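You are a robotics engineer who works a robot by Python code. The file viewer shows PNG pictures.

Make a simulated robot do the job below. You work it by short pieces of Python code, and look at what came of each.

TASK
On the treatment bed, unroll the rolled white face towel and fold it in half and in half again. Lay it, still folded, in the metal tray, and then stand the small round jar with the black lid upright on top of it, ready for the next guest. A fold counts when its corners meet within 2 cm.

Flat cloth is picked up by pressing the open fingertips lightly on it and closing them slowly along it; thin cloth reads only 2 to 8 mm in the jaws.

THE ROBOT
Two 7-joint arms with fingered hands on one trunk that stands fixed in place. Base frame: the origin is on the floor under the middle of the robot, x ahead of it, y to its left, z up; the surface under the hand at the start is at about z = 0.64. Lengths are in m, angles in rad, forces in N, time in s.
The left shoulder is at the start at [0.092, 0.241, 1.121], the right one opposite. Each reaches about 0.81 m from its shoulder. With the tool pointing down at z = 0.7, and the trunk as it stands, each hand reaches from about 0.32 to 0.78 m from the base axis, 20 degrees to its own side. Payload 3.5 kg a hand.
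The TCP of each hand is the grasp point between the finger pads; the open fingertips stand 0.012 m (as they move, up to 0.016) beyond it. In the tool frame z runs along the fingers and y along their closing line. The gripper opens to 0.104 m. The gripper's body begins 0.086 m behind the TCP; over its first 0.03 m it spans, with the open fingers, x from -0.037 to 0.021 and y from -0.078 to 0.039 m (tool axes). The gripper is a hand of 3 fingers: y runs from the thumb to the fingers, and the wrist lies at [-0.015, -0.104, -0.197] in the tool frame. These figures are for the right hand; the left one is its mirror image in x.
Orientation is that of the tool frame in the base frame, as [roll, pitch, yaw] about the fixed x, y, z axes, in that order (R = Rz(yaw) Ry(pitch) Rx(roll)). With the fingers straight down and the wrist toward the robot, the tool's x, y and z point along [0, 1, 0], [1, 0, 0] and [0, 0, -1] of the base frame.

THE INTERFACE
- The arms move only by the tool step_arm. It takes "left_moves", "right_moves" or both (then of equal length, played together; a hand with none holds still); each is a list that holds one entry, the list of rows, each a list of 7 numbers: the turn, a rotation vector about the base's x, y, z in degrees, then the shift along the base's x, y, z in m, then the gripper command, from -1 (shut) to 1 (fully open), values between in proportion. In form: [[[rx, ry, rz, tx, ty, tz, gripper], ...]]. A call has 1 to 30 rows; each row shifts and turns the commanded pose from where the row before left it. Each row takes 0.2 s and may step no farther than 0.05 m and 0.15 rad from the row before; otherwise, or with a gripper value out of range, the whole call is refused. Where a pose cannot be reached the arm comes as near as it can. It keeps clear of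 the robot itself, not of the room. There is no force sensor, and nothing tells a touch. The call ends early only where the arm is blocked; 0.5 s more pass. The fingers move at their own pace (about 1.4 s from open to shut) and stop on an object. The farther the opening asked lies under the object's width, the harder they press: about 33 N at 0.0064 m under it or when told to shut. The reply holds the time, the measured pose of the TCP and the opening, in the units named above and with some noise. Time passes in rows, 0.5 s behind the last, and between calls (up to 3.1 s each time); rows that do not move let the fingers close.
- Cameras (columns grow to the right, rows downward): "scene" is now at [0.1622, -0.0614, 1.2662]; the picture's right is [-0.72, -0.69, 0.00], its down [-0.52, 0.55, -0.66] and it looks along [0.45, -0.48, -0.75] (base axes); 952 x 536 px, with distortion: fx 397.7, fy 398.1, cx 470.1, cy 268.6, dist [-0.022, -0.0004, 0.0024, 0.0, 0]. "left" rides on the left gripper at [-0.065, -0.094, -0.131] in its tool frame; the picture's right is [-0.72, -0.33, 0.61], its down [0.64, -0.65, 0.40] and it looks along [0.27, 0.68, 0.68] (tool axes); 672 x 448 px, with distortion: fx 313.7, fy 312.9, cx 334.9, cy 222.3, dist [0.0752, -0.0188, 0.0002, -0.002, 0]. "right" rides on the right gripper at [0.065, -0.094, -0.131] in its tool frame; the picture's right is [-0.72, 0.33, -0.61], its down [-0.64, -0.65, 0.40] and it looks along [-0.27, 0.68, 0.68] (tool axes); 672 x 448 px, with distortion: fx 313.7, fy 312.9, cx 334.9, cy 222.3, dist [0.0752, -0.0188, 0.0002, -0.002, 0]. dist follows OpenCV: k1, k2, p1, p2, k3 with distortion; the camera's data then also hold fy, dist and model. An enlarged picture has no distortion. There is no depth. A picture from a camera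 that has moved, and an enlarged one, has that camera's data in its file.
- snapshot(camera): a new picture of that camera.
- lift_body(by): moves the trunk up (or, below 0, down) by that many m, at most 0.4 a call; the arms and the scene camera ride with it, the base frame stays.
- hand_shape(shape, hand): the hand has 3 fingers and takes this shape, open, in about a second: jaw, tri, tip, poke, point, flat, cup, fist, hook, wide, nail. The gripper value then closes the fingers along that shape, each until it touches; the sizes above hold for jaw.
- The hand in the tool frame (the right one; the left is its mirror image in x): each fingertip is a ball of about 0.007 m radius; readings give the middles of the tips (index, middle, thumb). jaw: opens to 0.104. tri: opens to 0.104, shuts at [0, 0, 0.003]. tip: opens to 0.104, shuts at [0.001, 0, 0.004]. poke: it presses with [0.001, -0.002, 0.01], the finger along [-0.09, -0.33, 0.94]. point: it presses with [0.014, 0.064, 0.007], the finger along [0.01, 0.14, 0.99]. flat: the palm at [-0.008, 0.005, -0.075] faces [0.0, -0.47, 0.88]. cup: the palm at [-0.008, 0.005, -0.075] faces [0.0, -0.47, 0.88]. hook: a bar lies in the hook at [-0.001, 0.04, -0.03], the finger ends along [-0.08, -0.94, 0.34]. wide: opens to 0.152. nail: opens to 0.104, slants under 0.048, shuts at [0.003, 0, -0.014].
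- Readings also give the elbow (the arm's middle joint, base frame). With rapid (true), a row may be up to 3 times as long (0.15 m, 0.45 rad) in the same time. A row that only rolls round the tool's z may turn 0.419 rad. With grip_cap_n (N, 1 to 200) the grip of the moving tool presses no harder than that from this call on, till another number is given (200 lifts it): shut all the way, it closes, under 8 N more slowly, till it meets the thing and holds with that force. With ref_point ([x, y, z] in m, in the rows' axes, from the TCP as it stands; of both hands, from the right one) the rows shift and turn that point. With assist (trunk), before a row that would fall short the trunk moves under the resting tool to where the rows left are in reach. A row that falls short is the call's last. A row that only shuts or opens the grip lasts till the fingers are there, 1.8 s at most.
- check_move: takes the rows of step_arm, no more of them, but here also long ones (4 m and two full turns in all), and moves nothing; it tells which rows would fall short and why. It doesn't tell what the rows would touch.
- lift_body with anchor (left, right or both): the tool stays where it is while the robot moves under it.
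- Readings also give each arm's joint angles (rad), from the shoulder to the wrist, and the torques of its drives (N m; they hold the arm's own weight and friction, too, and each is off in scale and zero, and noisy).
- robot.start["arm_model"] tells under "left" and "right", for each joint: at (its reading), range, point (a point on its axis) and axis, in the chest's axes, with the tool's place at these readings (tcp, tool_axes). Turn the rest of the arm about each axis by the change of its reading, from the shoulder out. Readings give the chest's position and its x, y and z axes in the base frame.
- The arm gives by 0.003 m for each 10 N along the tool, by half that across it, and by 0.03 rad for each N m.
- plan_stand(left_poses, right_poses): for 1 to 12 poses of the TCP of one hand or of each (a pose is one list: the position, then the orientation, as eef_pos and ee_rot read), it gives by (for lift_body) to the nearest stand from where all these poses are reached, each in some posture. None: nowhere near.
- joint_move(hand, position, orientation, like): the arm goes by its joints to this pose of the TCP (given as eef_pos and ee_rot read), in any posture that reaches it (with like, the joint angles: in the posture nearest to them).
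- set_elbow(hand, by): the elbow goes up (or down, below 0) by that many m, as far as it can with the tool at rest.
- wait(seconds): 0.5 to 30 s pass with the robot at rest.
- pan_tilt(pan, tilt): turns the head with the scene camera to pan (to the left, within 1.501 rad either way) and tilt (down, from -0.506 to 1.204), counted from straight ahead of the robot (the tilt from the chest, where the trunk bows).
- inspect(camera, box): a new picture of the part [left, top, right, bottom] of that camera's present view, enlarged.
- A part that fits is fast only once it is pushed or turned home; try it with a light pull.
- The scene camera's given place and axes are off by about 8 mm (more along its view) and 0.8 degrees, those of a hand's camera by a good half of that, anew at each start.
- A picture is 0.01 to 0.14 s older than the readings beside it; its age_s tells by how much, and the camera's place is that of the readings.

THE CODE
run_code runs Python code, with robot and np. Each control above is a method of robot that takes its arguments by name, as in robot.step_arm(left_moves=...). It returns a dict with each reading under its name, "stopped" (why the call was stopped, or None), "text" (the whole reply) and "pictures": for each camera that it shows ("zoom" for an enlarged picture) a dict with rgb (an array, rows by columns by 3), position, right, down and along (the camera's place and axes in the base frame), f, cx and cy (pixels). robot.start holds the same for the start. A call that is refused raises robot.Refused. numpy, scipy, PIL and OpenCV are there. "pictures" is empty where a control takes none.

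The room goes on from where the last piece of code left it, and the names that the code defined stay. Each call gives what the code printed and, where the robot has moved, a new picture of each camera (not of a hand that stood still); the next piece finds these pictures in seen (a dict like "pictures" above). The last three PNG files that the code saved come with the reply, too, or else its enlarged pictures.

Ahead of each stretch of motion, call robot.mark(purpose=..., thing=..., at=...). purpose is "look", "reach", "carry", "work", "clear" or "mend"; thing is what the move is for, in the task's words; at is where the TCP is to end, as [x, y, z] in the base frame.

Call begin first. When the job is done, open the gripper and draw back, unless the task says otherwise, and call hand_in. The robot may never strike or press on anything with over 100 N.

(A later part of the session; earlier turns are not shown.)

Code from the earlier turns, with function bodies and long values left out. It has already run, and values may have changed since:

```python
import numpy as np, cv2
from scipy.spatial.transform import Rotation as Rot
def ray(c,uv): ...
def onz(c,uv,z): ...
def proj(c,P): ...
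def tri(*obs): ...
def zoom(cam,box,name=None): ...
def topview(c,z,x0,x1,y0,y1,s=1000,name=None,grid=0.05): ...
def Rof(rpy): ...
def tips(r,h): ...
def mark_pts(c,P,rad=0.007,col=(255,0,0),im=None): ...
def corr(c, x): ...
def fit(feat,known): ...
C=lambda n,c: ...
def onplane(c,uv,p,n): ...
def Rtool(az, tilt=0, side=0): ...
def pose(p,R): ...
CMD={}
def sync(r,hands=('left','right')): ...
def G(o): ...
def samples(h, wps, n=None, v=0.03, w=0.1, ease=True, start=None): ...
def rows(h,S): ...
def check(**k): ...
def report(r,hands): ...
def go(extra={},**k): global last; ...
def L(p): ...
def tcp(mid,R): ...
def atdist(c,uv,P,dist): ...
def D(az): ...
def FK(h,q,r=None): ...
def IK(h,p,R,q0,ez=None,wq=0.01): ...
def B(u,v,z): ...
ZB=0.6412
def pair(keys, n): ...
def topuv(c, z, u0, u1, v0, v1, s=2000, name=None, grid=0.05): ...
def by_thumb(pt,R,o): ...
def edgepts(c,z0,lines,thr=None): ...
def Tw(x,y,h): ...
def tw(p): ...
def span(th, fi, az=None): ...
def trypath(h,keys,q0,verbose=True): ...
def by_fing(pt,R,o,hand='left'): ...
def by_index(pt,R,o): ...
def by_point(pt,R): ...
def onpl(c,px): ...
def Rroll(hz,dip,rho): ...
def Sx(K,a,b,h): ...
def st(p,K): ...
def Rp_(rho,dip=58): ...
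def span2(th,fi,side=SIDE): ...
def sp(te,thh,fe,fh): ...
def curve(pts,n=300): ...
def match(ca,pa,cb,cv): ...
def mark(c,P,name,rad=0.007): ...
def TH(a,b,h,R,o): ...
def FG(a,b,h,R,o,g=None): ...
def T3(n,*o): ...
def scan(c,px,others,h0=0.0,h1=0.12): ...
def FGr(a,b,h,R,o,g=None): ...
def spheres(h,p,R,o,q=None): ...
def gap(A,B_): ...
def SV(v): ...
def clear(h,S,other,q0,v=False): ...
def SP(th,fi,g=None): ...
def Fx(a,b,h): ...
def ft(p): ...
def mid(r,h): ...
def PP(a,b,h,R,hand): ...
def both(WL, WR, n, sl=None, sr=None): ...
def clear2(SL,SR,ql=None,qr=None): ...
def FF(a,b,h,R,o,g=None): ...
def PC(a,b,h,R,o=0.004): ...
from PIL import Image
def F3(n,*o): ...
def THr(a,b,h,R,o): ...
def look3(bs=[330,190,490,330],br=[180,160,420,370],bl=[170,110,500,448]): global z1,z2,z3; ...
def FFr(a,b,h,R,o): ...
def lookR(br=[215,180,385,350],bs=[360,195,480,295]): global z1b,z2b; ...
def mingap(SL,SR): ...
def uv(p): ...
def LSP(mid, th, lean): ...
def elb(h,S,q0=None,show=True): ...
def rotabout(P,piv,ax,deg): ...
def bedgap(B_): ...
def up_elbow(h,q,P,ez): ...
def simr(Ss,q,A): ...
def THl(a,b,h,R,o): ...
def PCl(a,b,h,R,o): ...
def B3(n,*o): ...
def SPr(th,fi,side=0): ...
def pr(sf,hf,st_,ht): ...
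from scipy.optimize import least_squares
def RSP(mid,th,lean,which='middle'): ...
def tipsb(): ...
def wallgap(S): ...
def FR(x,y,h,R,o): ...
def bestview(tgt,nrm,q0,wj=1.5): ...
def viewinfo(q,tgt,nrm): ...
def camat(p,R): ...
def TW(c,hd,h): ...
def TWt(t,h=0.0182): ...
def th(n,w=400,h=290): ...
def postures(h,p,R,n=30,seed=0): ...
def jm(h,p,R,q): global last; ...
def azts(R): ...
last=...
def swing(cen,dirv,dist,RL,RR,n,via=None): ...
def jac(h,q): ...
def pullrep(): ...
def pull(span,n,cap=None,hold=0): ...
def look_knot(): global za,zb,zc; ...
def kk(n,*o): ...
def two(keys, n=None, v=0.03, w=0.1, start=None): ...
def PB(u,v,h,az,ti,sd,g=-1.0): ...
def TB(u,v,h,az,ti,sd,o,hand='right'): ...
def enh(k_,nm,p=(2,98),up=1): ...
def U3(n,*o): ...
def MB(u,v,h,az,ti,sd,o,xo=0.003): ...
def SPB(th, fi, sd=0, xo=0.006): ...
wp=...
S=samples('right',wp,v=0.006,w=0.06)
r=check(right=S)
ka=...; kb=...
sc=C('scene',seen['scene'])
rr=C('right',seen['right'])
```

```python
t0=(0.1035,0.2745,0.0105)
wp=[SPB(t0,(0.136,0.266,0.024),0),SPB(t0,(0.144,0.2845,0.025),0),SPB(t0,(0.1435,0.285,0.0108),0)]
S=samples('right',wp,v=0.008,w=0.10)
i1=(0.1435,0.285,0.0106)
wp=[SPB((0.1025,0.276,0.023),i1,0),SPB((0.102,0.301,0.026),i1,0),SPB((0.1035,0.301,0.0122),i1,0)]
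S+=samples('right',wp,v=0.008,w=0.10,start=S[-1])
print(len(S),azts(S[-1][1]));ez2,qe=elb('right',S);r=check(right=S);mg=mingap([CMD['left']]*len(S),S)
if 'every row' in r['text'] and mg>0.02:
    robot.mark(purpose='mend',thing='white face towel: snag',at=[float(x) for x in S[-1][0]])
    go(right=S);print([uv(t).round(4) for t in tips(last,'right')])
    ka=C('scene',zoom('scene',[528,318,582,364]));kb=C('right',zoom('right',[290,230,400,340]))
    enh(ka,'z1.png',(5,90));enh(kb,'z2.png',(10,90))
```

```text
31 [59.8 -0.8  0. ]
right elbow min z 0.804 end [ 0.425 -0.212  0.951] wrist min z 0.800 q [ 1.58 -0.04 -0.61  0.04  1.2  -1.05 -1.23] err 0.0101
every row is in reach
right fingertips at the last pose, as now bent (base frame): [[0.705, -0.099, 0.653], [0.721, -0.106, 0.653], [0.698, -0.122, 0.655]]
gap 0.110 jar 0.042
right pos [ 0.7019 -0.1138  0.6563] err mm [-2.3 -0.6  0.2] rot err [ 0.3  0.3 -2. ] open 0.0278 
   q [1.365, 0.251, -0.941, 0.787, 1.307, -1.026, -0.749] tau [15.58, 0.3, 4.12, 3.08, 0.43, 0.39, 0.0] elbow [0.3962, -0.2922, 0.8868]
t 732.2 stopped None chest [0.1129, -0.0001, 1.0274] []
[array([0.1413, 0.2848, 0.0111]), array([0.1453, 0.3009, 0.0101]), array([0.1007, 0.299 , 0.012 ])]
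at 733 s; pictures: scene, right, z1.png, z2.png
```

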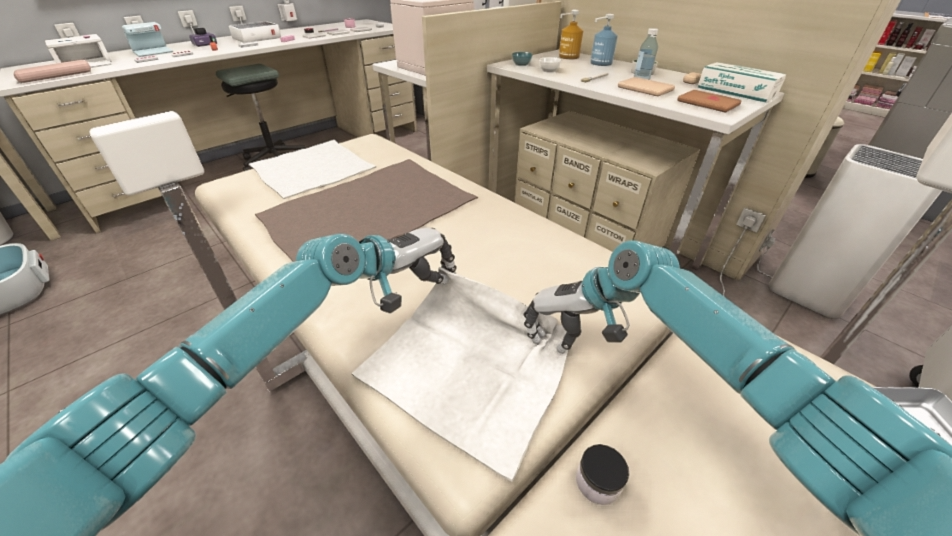

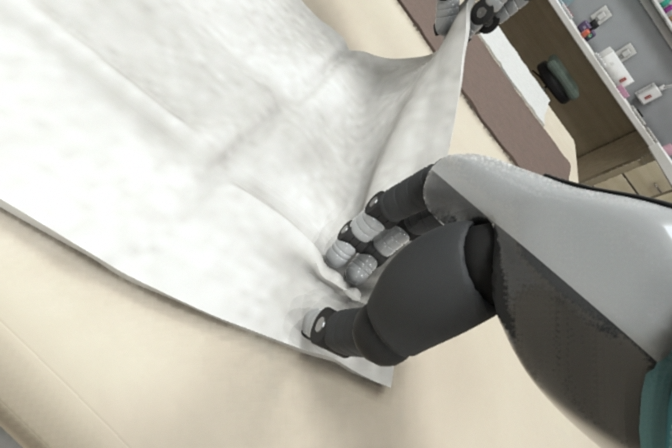

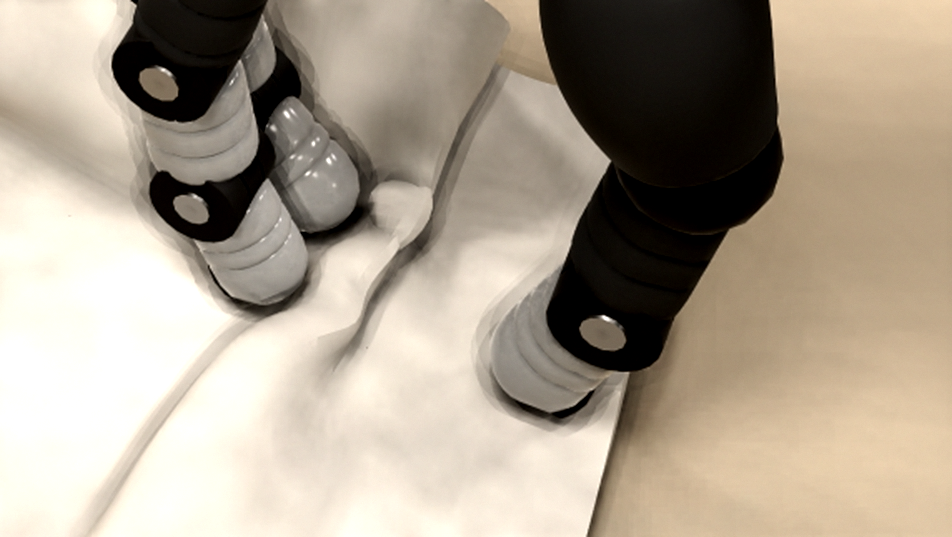

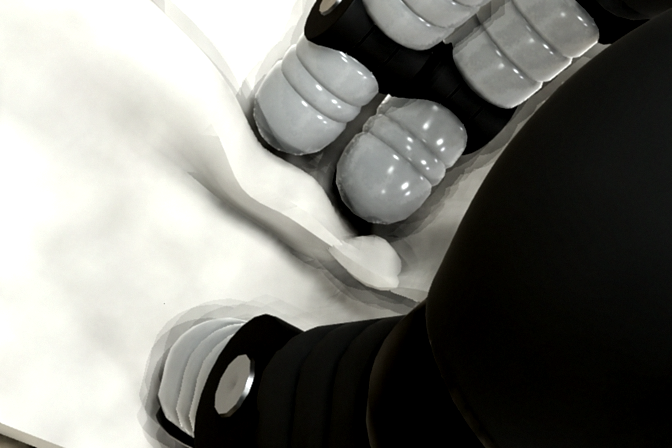

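```python
print(last['text'][:1500])
Vp=U3('V end',(ka,(380,187)),(kb,(378,238)))
P2=U3('near',(ka,(400,243)),(kb,(331,250)));P3=U3('far ridge',(ka,(428,190)),(kb,(394,286)))
Rn=Rot.from_euler('xyz',last['right_ee_rot']).as_matrix();pn=np.array(last['right_eef_pos'])
for P in(Vp,P2,P3): print(np.round(Rn.T@(P-pn),4))
print(last['right_fingertips'])
```

```text
clock: 732.2
left_eef_pos: [0.7735, 0.0719, 0.7406]
left_ee_rot: [2.668, 0.087, 0.901]
left_opening: 0.0001
left_shape: jaw
left_fingertips: [[-0.0064, 0.0073, 0.0052], [0.0112, 0.0057, 0.0041], [-0.0008, -0.0076, 0.0024]]
left_joint angles: [1.292, 0.297, -0.852, 0.979, 1.276, -0.562, -0.41]
left_joint torques: [14.65, 1.21, 5.36, 3.76, 0.44, 0.79, -0.26]
left_elbow: [0.3865, 0.3076, 0.8702]
right_eef_pos: [0.7019, -0.1138, 0.6563]
right_ee_rot: [-3.13, -0.007, 2.579]
right_opening: 0.0278
right_shape: jaw
right_fingertips: [[0.0058, 0.0207, 0.0038], [-0.0108, 0.0214, 0.0047], [0.0002, -0.0219, 0.0034]]
right_joint angles: [1.365, 0.251, -0.941, 0.787, 1.307, -1.026, -0.749]
right_joint torques: [15.58, 0.3, 4.12, 3.08, 0.43, 0.39, 0.0]
right_elbow: [0.3962, -0.2922, 0.8868]
right joints allow a turn about the tool's z of: [2.094, -0.175]
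trunk travel left (down, up): [-0.122, 0.632]
chest position: [0.1129, -0.0001, 1.0274]
chest axes: [[0.95, 0.0, -0.3122], [0.0, 1.0, 0.0], [0.3122, 0.0, 0.95]]
head pan, tilt: [0.052, 0.682]
V end [0.1383 0.3083 0.011 ] [0.0004, 0.0004]
near [0.1304 0.3033 0.0097] [0.0003, 0.0003]
far ridge [0.1333 0.3136 0.0116] [0.0005, 0.0005]
[-0.0166  0.013   0.0038]
[-0.0102  0.0063  0.0052]
[-0.0208  0.007   0.0033]
[[0.0058, 0.0207, 0.0038], [-0.0108, 0.0214, 0.0047], [0.0002, -0.0219, 0.0034]]
at 733 s; pictures: none, as the robot has not moved
```

```python
wp=[SPB((0.1012,0.2985,0.0080),(0.143,0.2845,0.012),0),SPB((0.1005,0.297,0.0075),(0.146,0.284,0.029),0),SPB((0.090,0.270,0.0075),(0.1405,0.279,0.029),0)]
S=samples('right',wp,v=0.007,w=0.09)
print(len(S),azts(S[-1][1]));ez2,qe=elb('right',S);r=check(right=S);mg=mingap([CMD['left']]*len(S),S)
if 'every row' in r['text'] and mg>0.02 and ez2>0.77:
    robot.mark(purpose='mend',thing='white face towel: snag',at=[float(x) for x in S[-1][0]])
    go(right=S);print([uv(t).round(4) for t in tips(last,'right')])
    ka=C('scene',zoom('scene',[515,320,585,380]));kb=C('right',zoom('right',[250,220,400,370]))
    enh(ka,'z1.png',(5,90));enh(kb,'z2.png',(10,90))
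```

```text
13 [29.2 23.9  0. ]
right elbow min z 0.772 end [ 0.284 -0.322  0.772] wrist min z 0.795 q [ 0.78  0.32 -0.52  1.51  0.54 -0.7  -0.05] err 0.0000
every row is in reach
right fingertips at the last pose, as now bent (base frame): [[0.696, -0.093, 0.668], [0.704, -0.108, 0.667], [0.664, -0.117, 0.651]]
gap 0.134 jar 0.039
right pos [ 0.6814 -0.1086  0.6667] err mm [-1.3 -0.5  4.1] rot err [ 1.2  0.1 -1.1] open 0.0411 
   q [0.813, 0.387, -0.616, 1.524, 0.517, -0.658, 0.101] tau [8.67, 0.57, 2.63, 3.33, 0.1, 0.08, 0.08] elbow [0.2903, -0.3393, 0.7807]
t 735.6 stopped None chest [0.1125, -0.0001, 1.0277] []
[array([0.1389, 0.2798, 0.0335]), array([0.1348, 0.2959, 0.0332]), array([0.0882, 0.2689, 0.0109])]
at 736 s; pictures: scene, right, z1.png, z2.png
```

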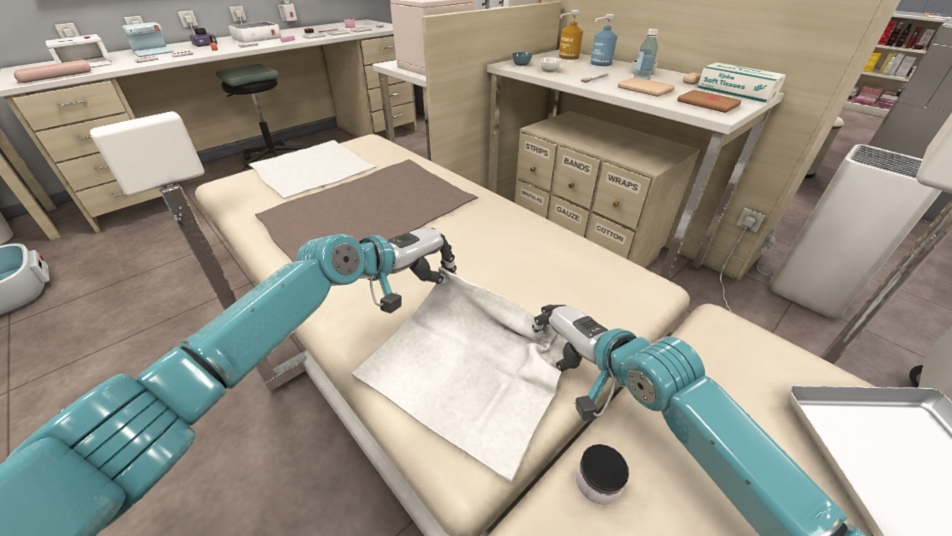

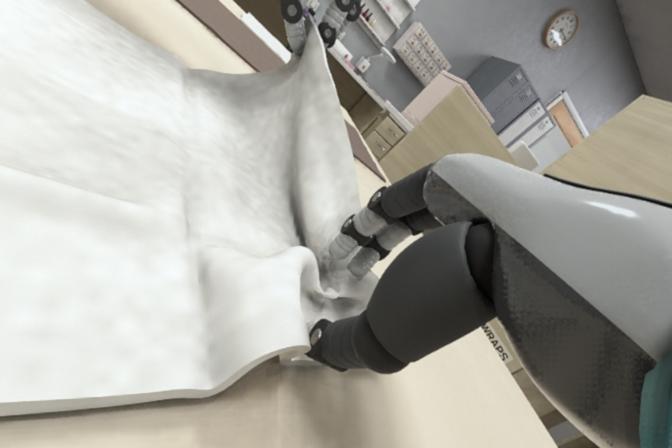

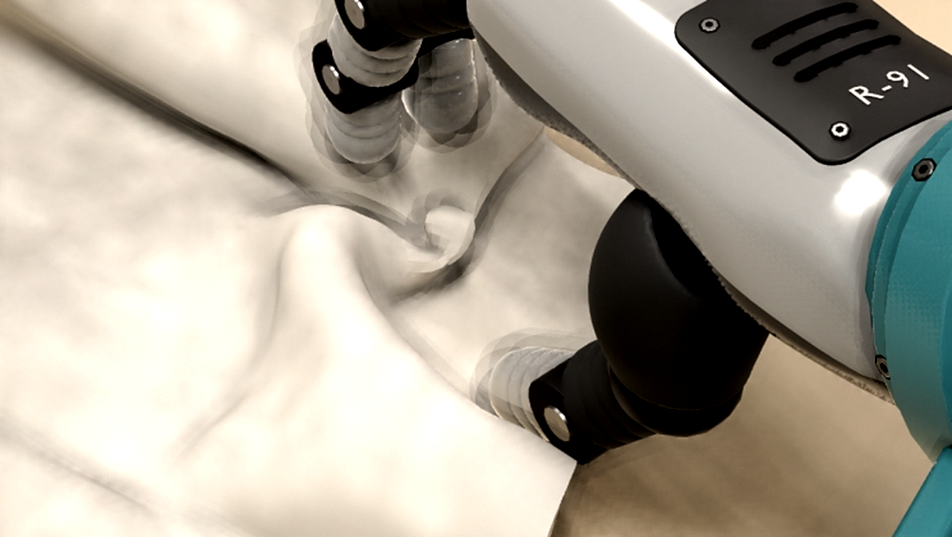

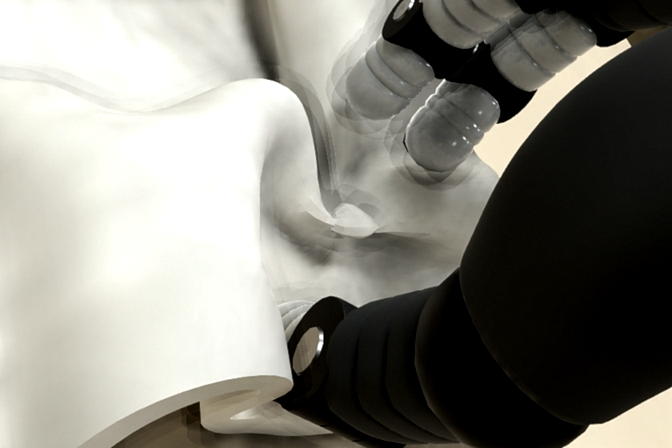

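```python
Vp=U3('V end',(ka,(440,207)),(kb,(350,206)))
P2=U3('near',(ka,(440,262)),(kb,(333,229)));P3=U3('far ridge',(ka,(473,220)),(kb,(375,230)))
U3('hump top',(ka,(320,208)),(kb,(275,82)))
U3('ridge end',(ka,(545,130)),(kb,(470,240)))
```

```text
V end [0.125  0.2878 0.0146] [0.0007, 0.0007]
near [0.1163 0.2793 0.0142] [0.001, 0.001]
far ridge [0.1168 0.2882 0.0182] [0.0003, 0.0003]
hump top [0.1352 0.2609 0.0259] [0.0021, 0.0021]
ridge end [0.1179 0.3098 0.0258] [0.0002, 0.0002]
at 736 s; pictures: none, as the robot has not moved
```

```python
i1=(0.1455,0.2935,0.0108)
wp=[SPB((0.093,0.281,0.0092),(0.145,0.292,0.030),0),SPB((0.093,0.281,0.0100),i1,0),SPB((0.094,0.284,0.024),i1,0),SPB((0.103,0.305,0.028),i1,0),SPB((0.105,0.3065,0.0130),i1,0)]
S=samples('right',wp,v=0.007,w=0.10)
print(len(S),azts(S[-1][1]));ez2,qe=elb('right',S);r=check(right=S);mg=mingap([CMD['left']]*len(S),S)
if 'every row' in r['text'] and mg>0.02 and ez2>0.76:
    robot.mark(purpose='mend',thing='white face towel: snag',at=[float(x) for x in S[-1][0]])
    go(right=S);print([uv(t).round(4) for t in tips(last,'right')])
    ka=C('scene',zoom('scene',[528,318,582,364]));kb=C('right',zoom('right',[290,230,400,340]))
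    enh(ka,'z1.png',(5,90));enh(kb,'z2.png',(10,90))
```

```text
20 [55.7 -1.6  0. ]
right elbow min z 0.785 end [ 0.426 -0.213  0.954] wrist min z 0.801 q [ 1.58 -0.05 -0.5   0.04  1.05 -1.02 -1.15] err 0.0097
every row is in reach
right fingertips at the last pose, as now bent (base frame): [[0.72, -0.091, 0.652], [0.733, -0.101, 0.652], [0.691, -0.14, 0.654]]
gap 0.110 jar 0.042
right pos [ 0.7042 -0.1176  0.6574] err mm [-6.1 -0.7  0.8] rot err [ 0.8  0.6 -4.6] open 0.0277 
   q [1.262, 0.195, -0.658, 0.86, 0.991, -1.117, -0.627] tau [14.98, 0.2, 3.52, 3.53, 0.37, 0.37, -0.02] elbow [0.388, -0.2837, 0.8651]
t 740.1 stopped None chest [0.113, -0.0001, 1.0271] []
[array([0.1413, 0.2901, 0.0119]), array([0.1434, 0.3078, 0.0113]), array([0.0989, 0.3011, 0.0137])]
at 740 s; pictures: scene, right, z1.png, z2.png
```

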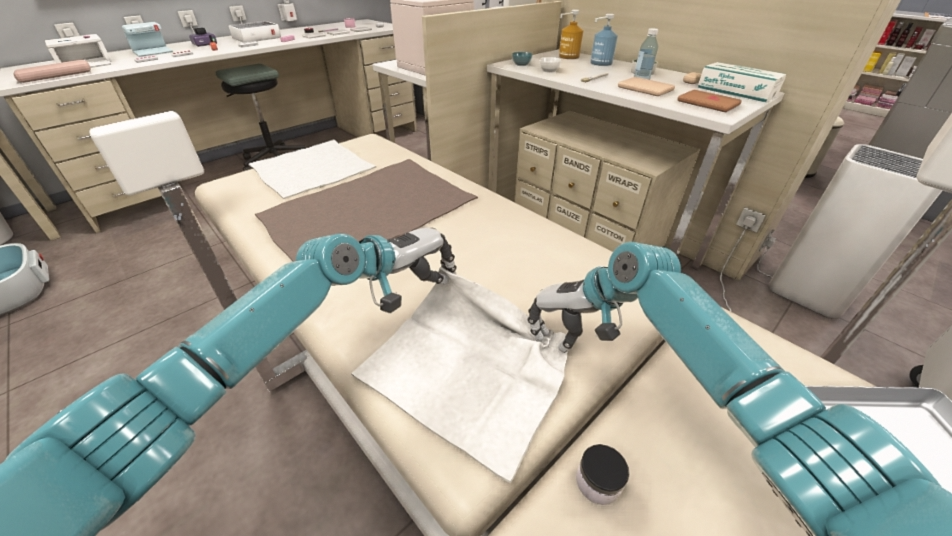

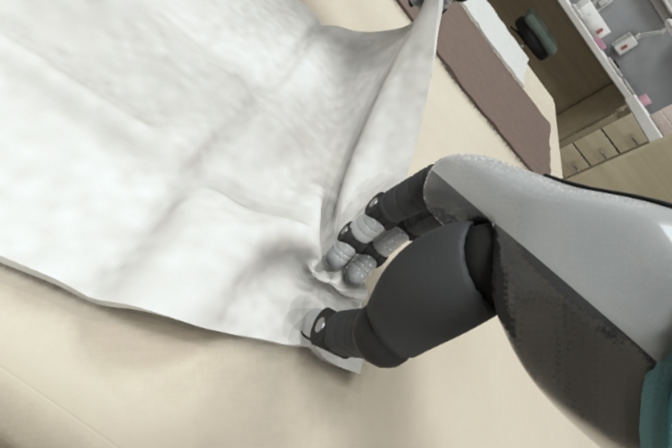

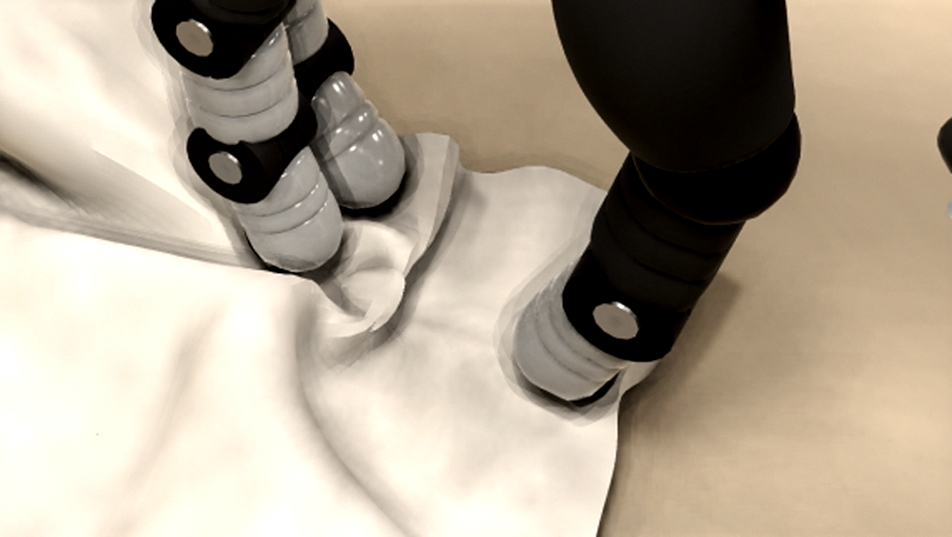

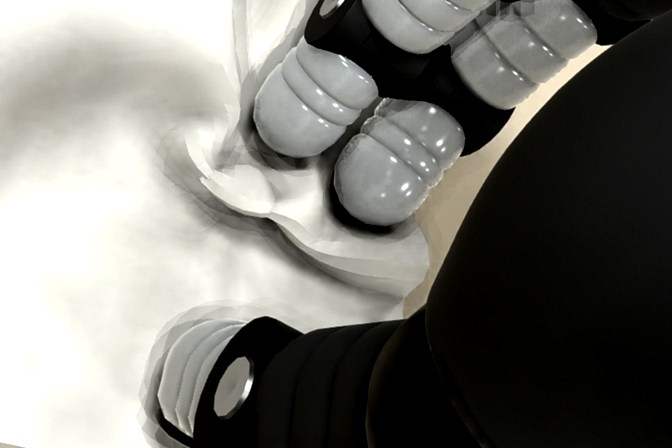

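```python
Vp=U3('V end',(ka,(362,272)),(kb,(250,168)))
P2=U3('near',(ka,(368,328)),(kb,(203,180)));P3=U3('far ridge',(ka,(405,277)),(kb,(272,214)));P4=U3('ridge end',(ka,(458,145)),(kb,(424,275)))
Rn=Rot.from_euler('xyz',last['right_ee_rot']).as_matrix();pn=np.array(last['right_eef_pos'])
for P in(Vp,P2,P3,P4): print(np.round(Rn.T@(P-pn),4))
print(last['right_fingertips'],azts(Rn))
```

```text
V end [0.1295 0.293  0.0106] [0.0007, 0.0007]
near [0.1247 0.289  0.0063] [0.0001, 0.0001]
far ridge [0.1263 0.2993 0.0088] [0.0004, 0.0004]
ridge end [0.1359 0.3246 0.011 ] [0.0004, 0.0004]
[0.0052 0.009  0.0055]
[0.0095 0.0047 0.01  ]
[-0.0009  0.0054  0.0073]
[-0.0269  0.0126  0.0045]
[[0.007, 0.021, 0.0039], [-0.0108, 0.0216, 0.0042], [-0.0002, -0.0222, 0.003]] [51.1 -1.4  0.9]
at 740 s; pictures: none, as the robot has not moved
```

```python
pc,Rc,gc=CMD['right']
wp=[(pn+[0,0,0.016],Rtool(48,4,0),G(0.028)),TB(0.1305,0.2935,0.034,24,14,0,0.034)]
S=samples('right',wp,v=0.010,w=0.08)
print(len(S));ez2,qe=elb('right',S);r=check(right=S);mg=mingap([CMD['left']]*len(S),S)
if 'every row' in r['text'] and mg>0.02 and ez2>0.76:
    robot.mark(purpose='mend',thing='white face towel: snag',at=[float(x) for x in S[-1][0]])
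    go(right=S);print([uv(t).round(4) for t in tips(last,'right')])
    ka=C('scene',zoom('scene',[518,315,582,370]));kb=C('right',zoom('right',[240,260,370,390]))
    enh(ka,'z1.png',(5,90));enh(kb,'z2.png',(10,90))
```

```text
10
right elbow min z 0.809 end [ 0.344 -0.284  0.809] wrist min z 0.850 q [ 1.02  0.2  -0.55  1.28  0.45 -0.92  0.06] err 0.0000
every row is in reach
right fingertips at the last pose, as now bent (base frame): [[0.74, -0.085, 0.685], [0.746, -0.101, 0.685], [0.702, -0.105, 0.675]]
gap 0.120 jar 0.100
right pos [ 0.7215 -0.0984  0.6836] err mm [-5.9 -0.6 -0.3] rot err [ 2.4  0.4 -4.1] open 0.0326 
   q [0.997, 0.204, -0.56, 1.321, 0.4, -0.925, 0.183] tau [14.16, -1.2, 3.24, 4.38, -0.01, 0.78, 0.0] elbow [0.3361, -0.286, 0.805]
t 742.5 stopped None chest [0.113, -0.0001, 1.0271] []
[array([0.1712, 0.3032, 0.0447]), array([0.1645, 0.3186, 0.0434]), array([0.1272, 0.2885, 0.0336])]
at 743 s; pictures: scene, right, z1.png, z2.png
```

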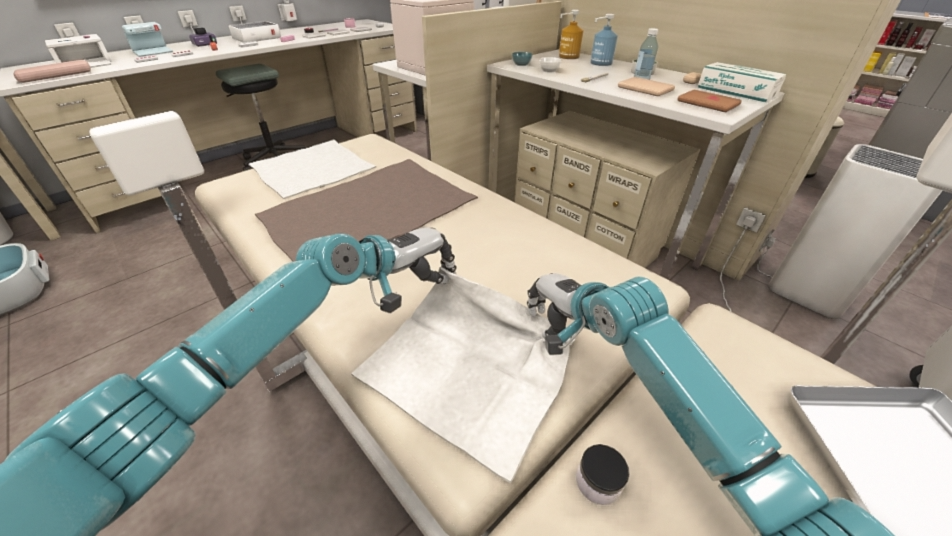

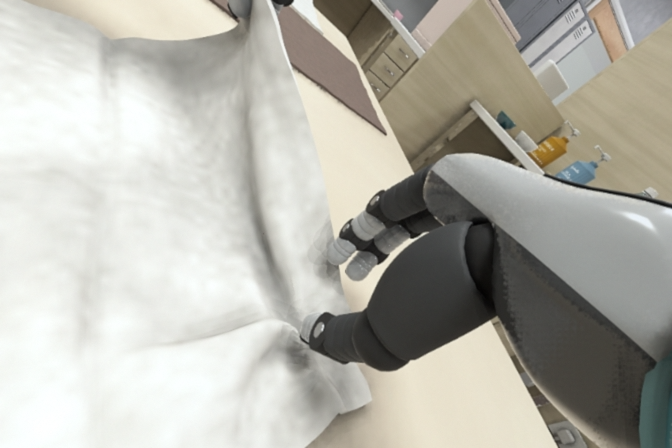

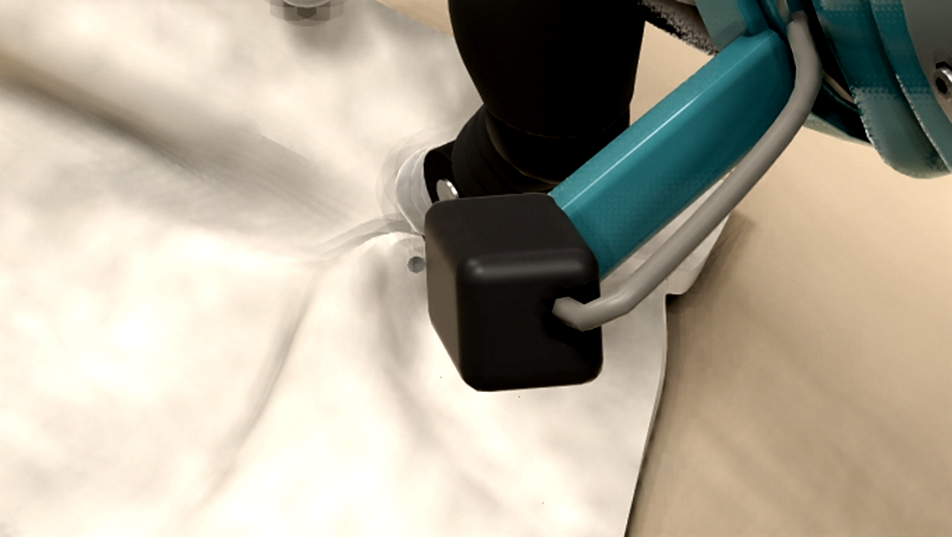

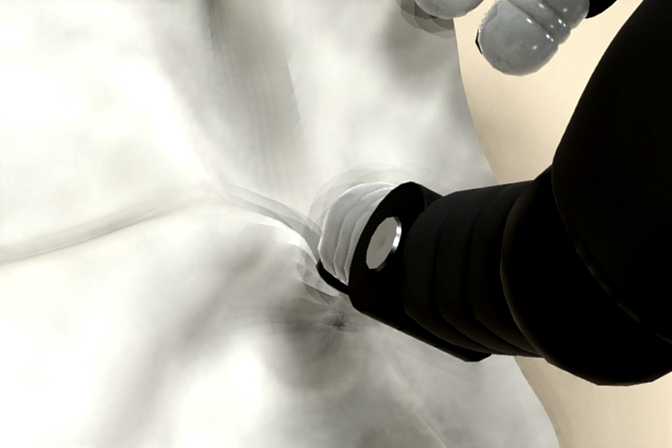

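```python
def resync(h):
    CMD[h]=(np.array(last[h+'_eef_pos']),Rot.from_euler('xyz',last[h+'_ee_rot']).as_matrix(),CMD[h][2])
resync('right')
ll=C('left',robot.snapshot(camera='left')['pictures']['left']);print(proj(ll,Vp))
Image.fromarray(mark_pts(ll,Vp,rad=0.005)).save('z1.png')
```

```text
[[641.4049 162.2804]]
at 743 s; pictures: z1.png
```

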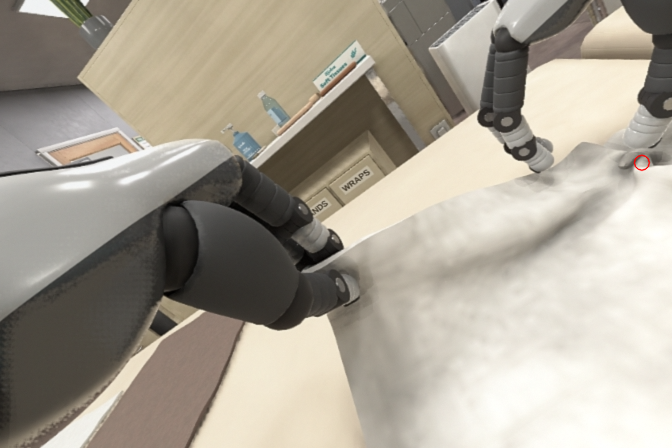

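```python
kc=C('left',zoom('left',[590,105,672,190]));T_=tips(last,'right')
a=kc['rgb'].astype(float);lo,hi=np.percentile(a,(3,97));im=np.clip((a-lo)/(hi-lo)*255,0,255).astype(np.uint8)
im=mark_pts(kc,T_[2],col=(0,200,0),im=im);im=mark_pts(kc,Vp,rad=0.001,im=im);Image.fromarray(im).resize((1008,672),Image.BICUBIC).save('z1.png')
print(uv(np.array(kc['position'])))
```

```text
[0.2321 0.0775 0.1745]
at 743 s; pictures: z1.png
```

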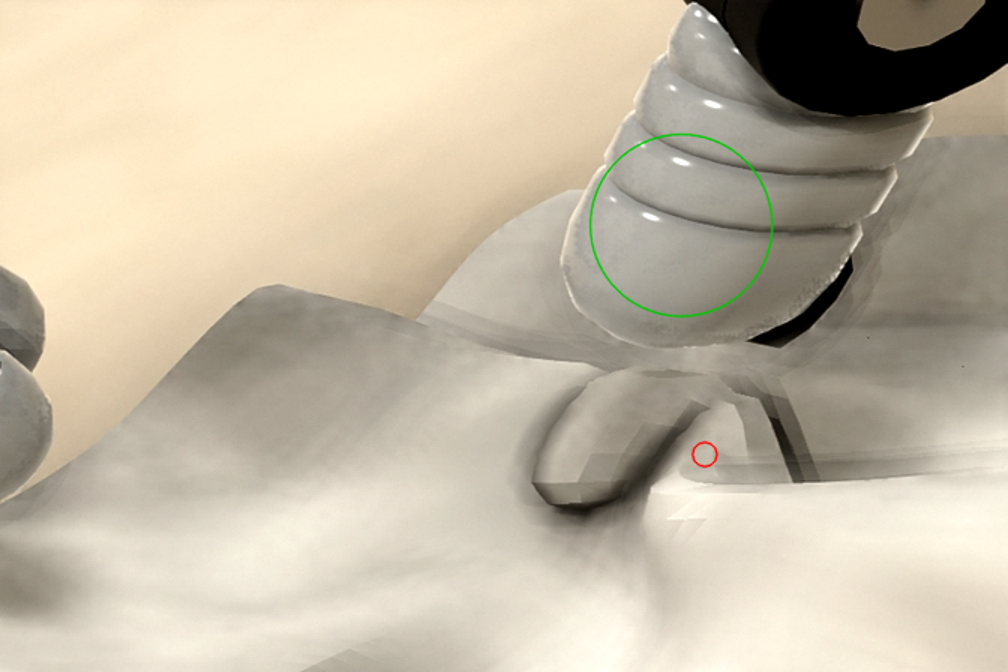

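```python
for nm,px in [('V end',(565,490)),('ridge far',(640,372)),('ridge near',(745,410))]:
    print(nm,[uv(onz(kc,(np.array(px)-[0,32])/1.5,ZB+h)).round(4).tolist() for h in (0.010,0.014,0.018,0.022)])
U3('ridge bend',(ka,(400,232)),(kb,(310,250)))
U3('ridge bend2',(ka,(325,260)),(kb,(215,192)))
cvk=curve([(325,260),(360,240),(400,232),(425,238)])
for px in [(250,205),(290,230),(318,262)]:
    a=scan(kb,px,[(ka,cvk)],0.0,0.04);print(px,uv(a[0]).round(4),a[1],proj(kc,a[0])*1.5+[0,32])
```

```text
V end [[0.1339, 0.3025, 0.01], [0.1363, 0.297, 0.014], [0.1387, 0.2916, 0.018], [0.1411, 0.2861, 0.022]]
ridge far [[0.1214, 0.3118, 0.01], [0.1241, 0.3061, 0.014], [0.1268, 0.3004, 0.018], [0.1295, 0.2947, 0.022]]
ridge near [[0.1216, 0.2998, 0.01], [0.1243, 0.2944, 0.014], [0.127, 0.289, 0.018], [0.1297, 0.2836, 0.022]]
ridge bend [ 0.1556  0.3257 -0.0284] [0.001, 0.001]
ridge bend2 [0.1388 0.274  0.0178] [0.0003, 0.0003]
(250, 205) [0.1429 0.2868 0.008 ] 0.0 [[595.9862 632.0454]]
(290, 230) [0.1405 0.2957 0.0065] 0.0 [[555.7451 592.5246]]
(318, 262) [0.1315 0.2946 0.0145] 0.0007 [[646.5191 458.7553]]
at 743 s; pictures: none, as the robot has not moved
```

```python
azt=azts(CMD['right'][1]);print(azt)
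def lookk():
    global kc
    kc=C('left',zoom('left',[590,115,672,200]));a=kc['rgb'].astype(float);lo,hi=np.percentile(a,(3,97));im=np.clip((a-lo)/(hi-lo)*255,0,255).astype(np.uint8)
    Image.fromarray(im).resize((1008,672),Image.BICUBIC).save('z1.png')
S=samples('right',[TB(0.135,0.296,0.031,21,10,0,0.05),TB(0.1355,0.296,0.019,21,9,0,0.056)],v=0.005)
ez2,qe=elb('right',S);r=check(right=S)
if 'every row' in r['text']:
    robot.mark(purpose='mend',thing='white face towel: press the snag out',at=[float(x) for x in S[-1][0]])
    go(right=S);print([uv(t).round(4) for t in tips(last,'right')]);lookk()
    kb=C('right',zoom('right',[230,280,360,410]));enh(kb,'z2.png',(10,90))
```

```text
[19.3 14.5  2.5]
right elbow min z 0.805 end [ 0.367 -0.263  0.83 ] wrist min z 0.847 q [ 1.13  0.13 -0.6   1.07  0.44 -0.92  0.1 ] err 0.0000
every row is in reach
right fingertips at the last pose, as now bent (base frame): [[0.765, -0.078, 0.668], [0.771, -0.094, 0.669], [0.723, -0.101, 0.662]]
right pos [ 0.7452 -0.0928  0.6687] err mm [1.3 0.1 0.1] rot err [-0.1  0.   0. ] open 0.055 
   q [1.133, 0.124, -0.597, 1.054, 0.433, -0.915, 0.096] tau [14.68, -1.82, 3.02, 4.43, 0.06, 0.73, 0.02] elbow [0.3651, -0.2645, 0.8331]
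t 744.8 stopped None chest [0.113, -0.0001, 1.0271] []
[array([0.2015, 0.3206, 0.0288]), array([0.1955, 0.3366, 0.0292]), array([0.1354, 0.2963, 0.019 ])]
at 745 s; pictures: scene, right, z1.png, z2.png
```

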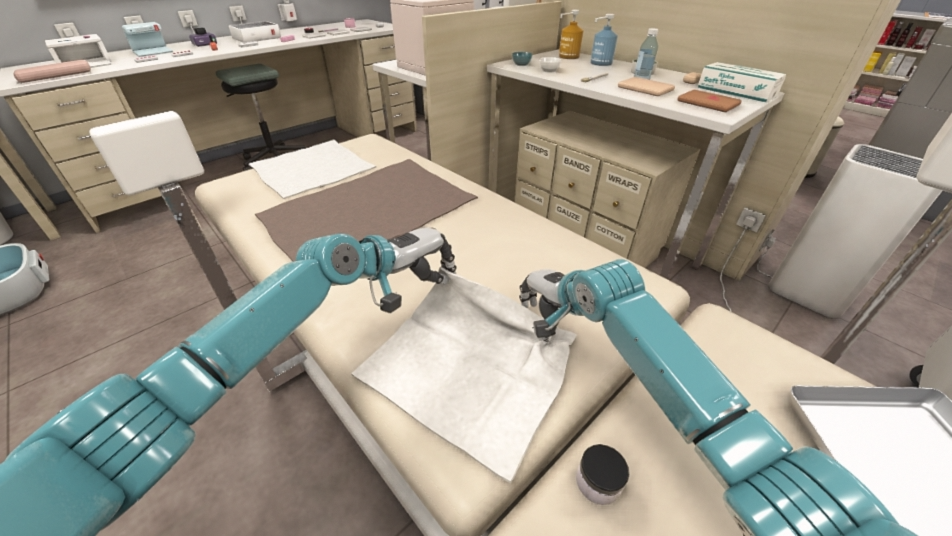

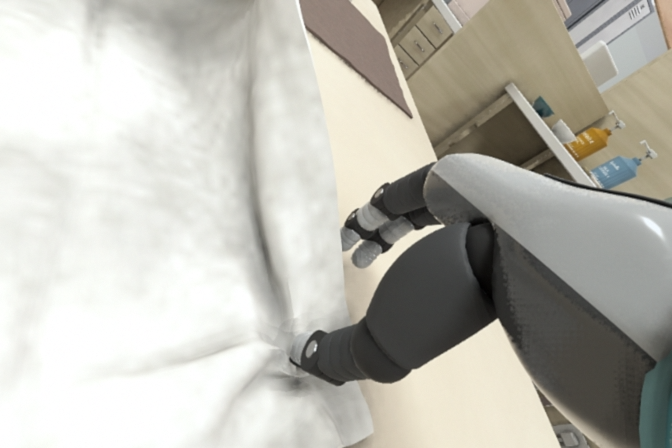

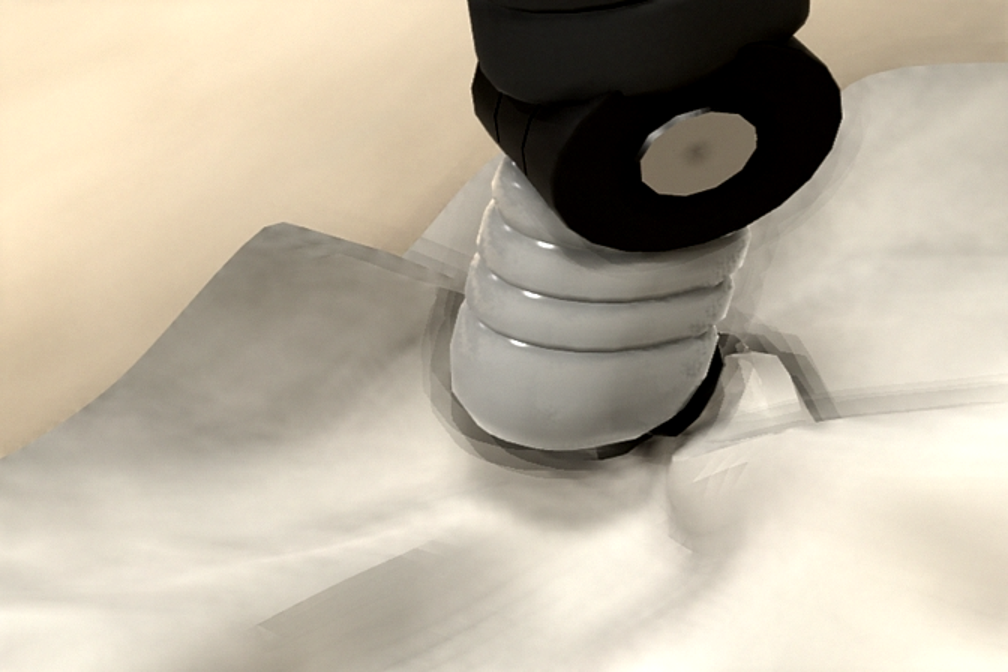

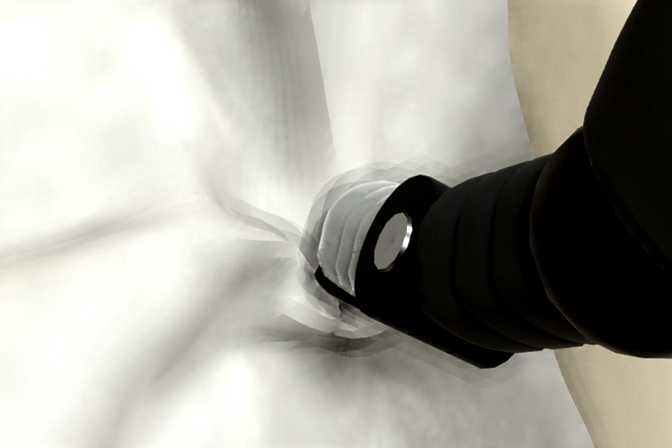

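```python
tb0=np.array(last['right_joint torques'])
def fz():
    J=jac('right',np.array(last['right_joint angles']));F=np.linalg.lstsq(J,np.array(last['right_joint torques'])-tb0,rcond=None)[0]
    print('F',F.round(1),'thumb',uv(tips(last,'right')[2]).round(4),last['right_fingertips'][2])
S=samples('right',[TB(0.1365,0.2945,0.0160,21,9,0,0.056),TB(0.1365,0.2945,0.005,21,9,0,0.056)],n=6)
go(right=S,extra=dict(grip_cap_n=33));fz();lookk()
kb=C('right',zoom('right',[230,280,360,410]));enh(kb,'z2.png',(10,90))
```

```text
right pos [ 0.7456 -0.0907  0.6616] err mm [2.1 0.5 7. ] rot err [-0.2 -0.   0.1] open 0.0572 
   q [1.127, 0.113, -0.6, 1.025, 0.431, -0.888, 0.089] tau [10.42, -0.3, 1.76, 1.44, -0.28, -0.2, -0.07] elbow [0.3667, -0.2629, 0.8345]
t 746.4 stopped None chest [0.1117, -0.0001, 1.0283] []
F [ 1.5 -0.7 -7.9] thumb [0.1372 0.2952 0.0119] [0.0001, -0.0362, 0.0029]
at 746 s; pictures: scene, right, z1.png, z2.png
```

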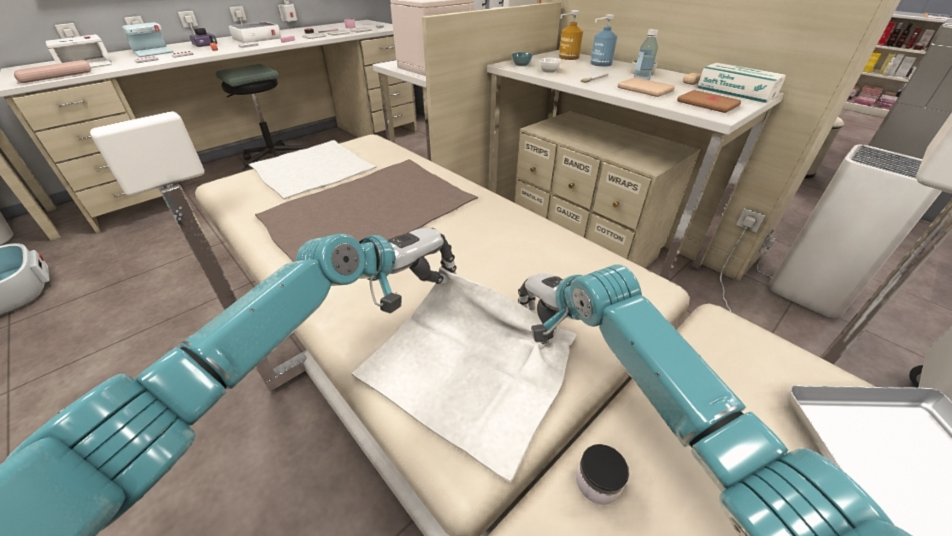

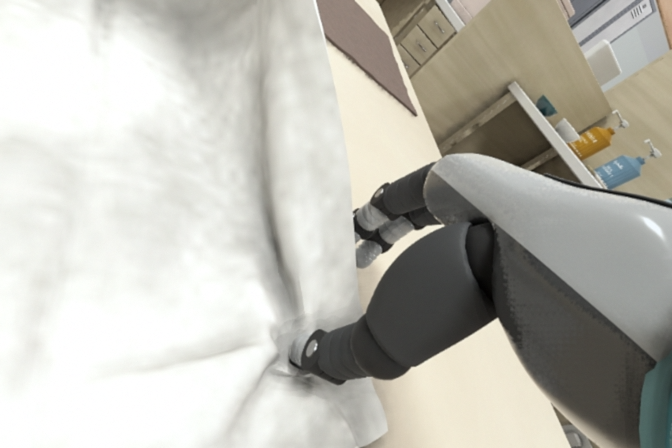

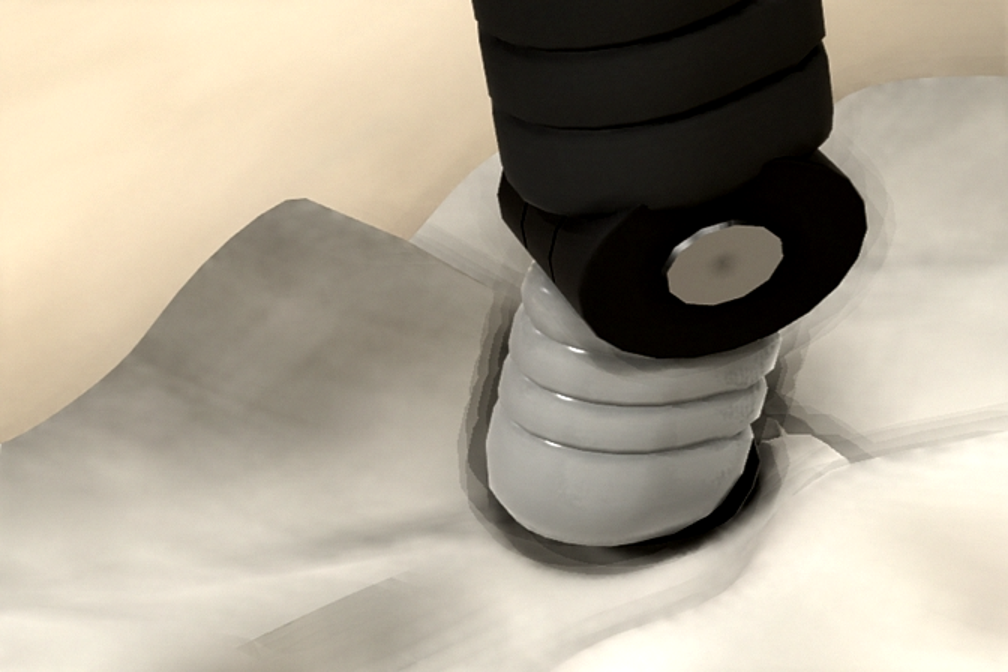

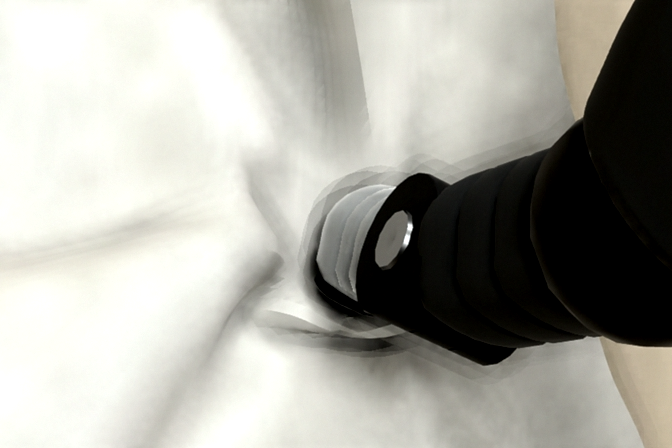

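```python
S=samples('right',[TB(0.1365,0.2945,-0.006,21,9,0,0.056)],n=5)
go(right=S);fz();lookk()
```

```text
right pos [ 0.7447 -0.0897  0.6584] err mm [ 1.2  1.5 14.8] rot err [-0.3  0.3  0. ] open 0.0558 
   q [1.14, 0.101, -0.602, 0.993, 0.433, -0.883, 0.082] tau [2.92, 0.5, -0.22, -2.63, -0.2, -0.89, -0.21] elbow [0.3711, -0.252, 0.832]
t 747.5 stopped None chest [0.1112, 0.0001, 1.0276] []
F [  5.5   1.1 -22. ] thumb [0.1361 0.2948 0.0096] [-0.0013, -0.0367, 0.0022]
at 748 s; pictures: scene, z1.png
```

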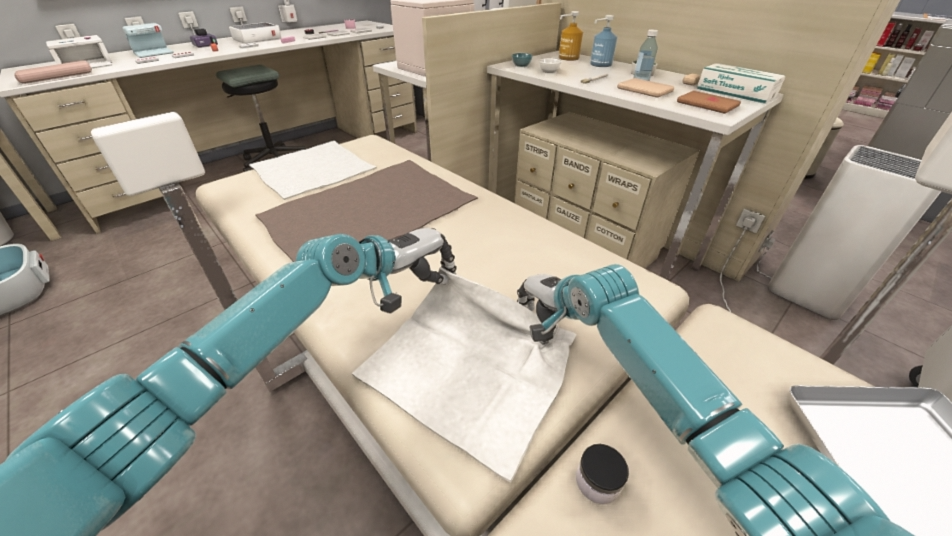

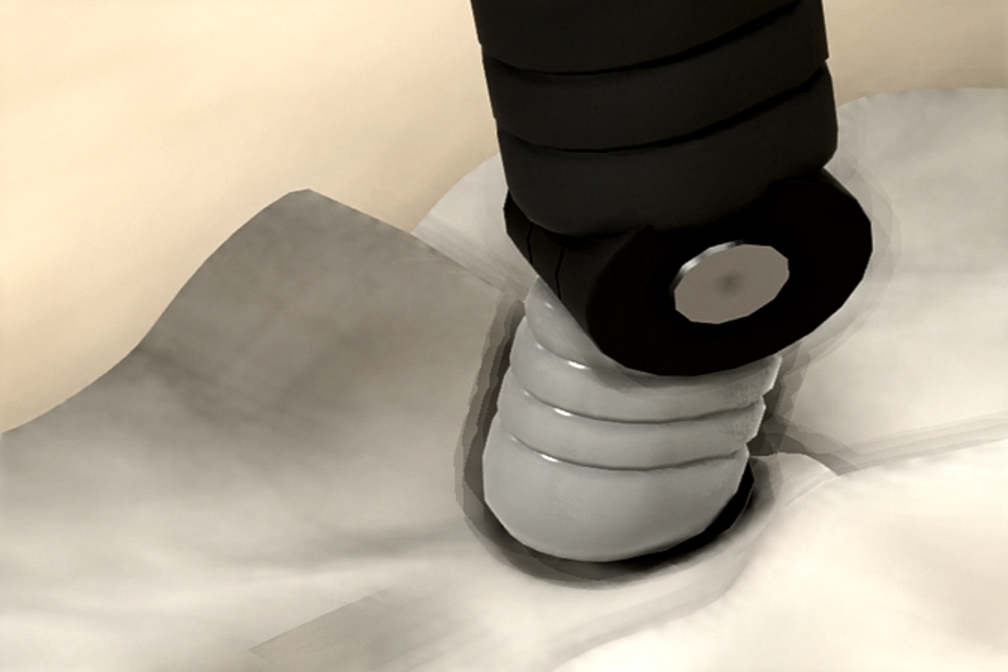

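```python
S=samples('right',[TB(0.1365,0.2945,0.014,21,9,0,0.056),TB(0.135,0.296,0.036,21,10,0,0.056)],n=6)
go(right=S);fz();lookk()
```

```text
right pos [ 0.743  -0.0942  0.6871] err mm [-0.4 -0.9  0.9] rot err [ 0.   0.1 -0. ] open 0.0556 
   q [1.127, 0.138, -0.585, 1.124, 0.429, -0.96, 0.11] tau [14.99, -0.82, 3.02, 4.55, 0.04, 0.72, 0.04] elbow [0.3659, -0.2634, 0.8308]
t 749.2 stopped None chest [0.1135, 0.0006, 1.0283] []
F [-1.4 -1.6  1.2] thumb [0.1332 0.296  0.0372] [-0.0001, -0.0359, 0.0026]
at 749 s; pictures: scene, right, z1.png
```

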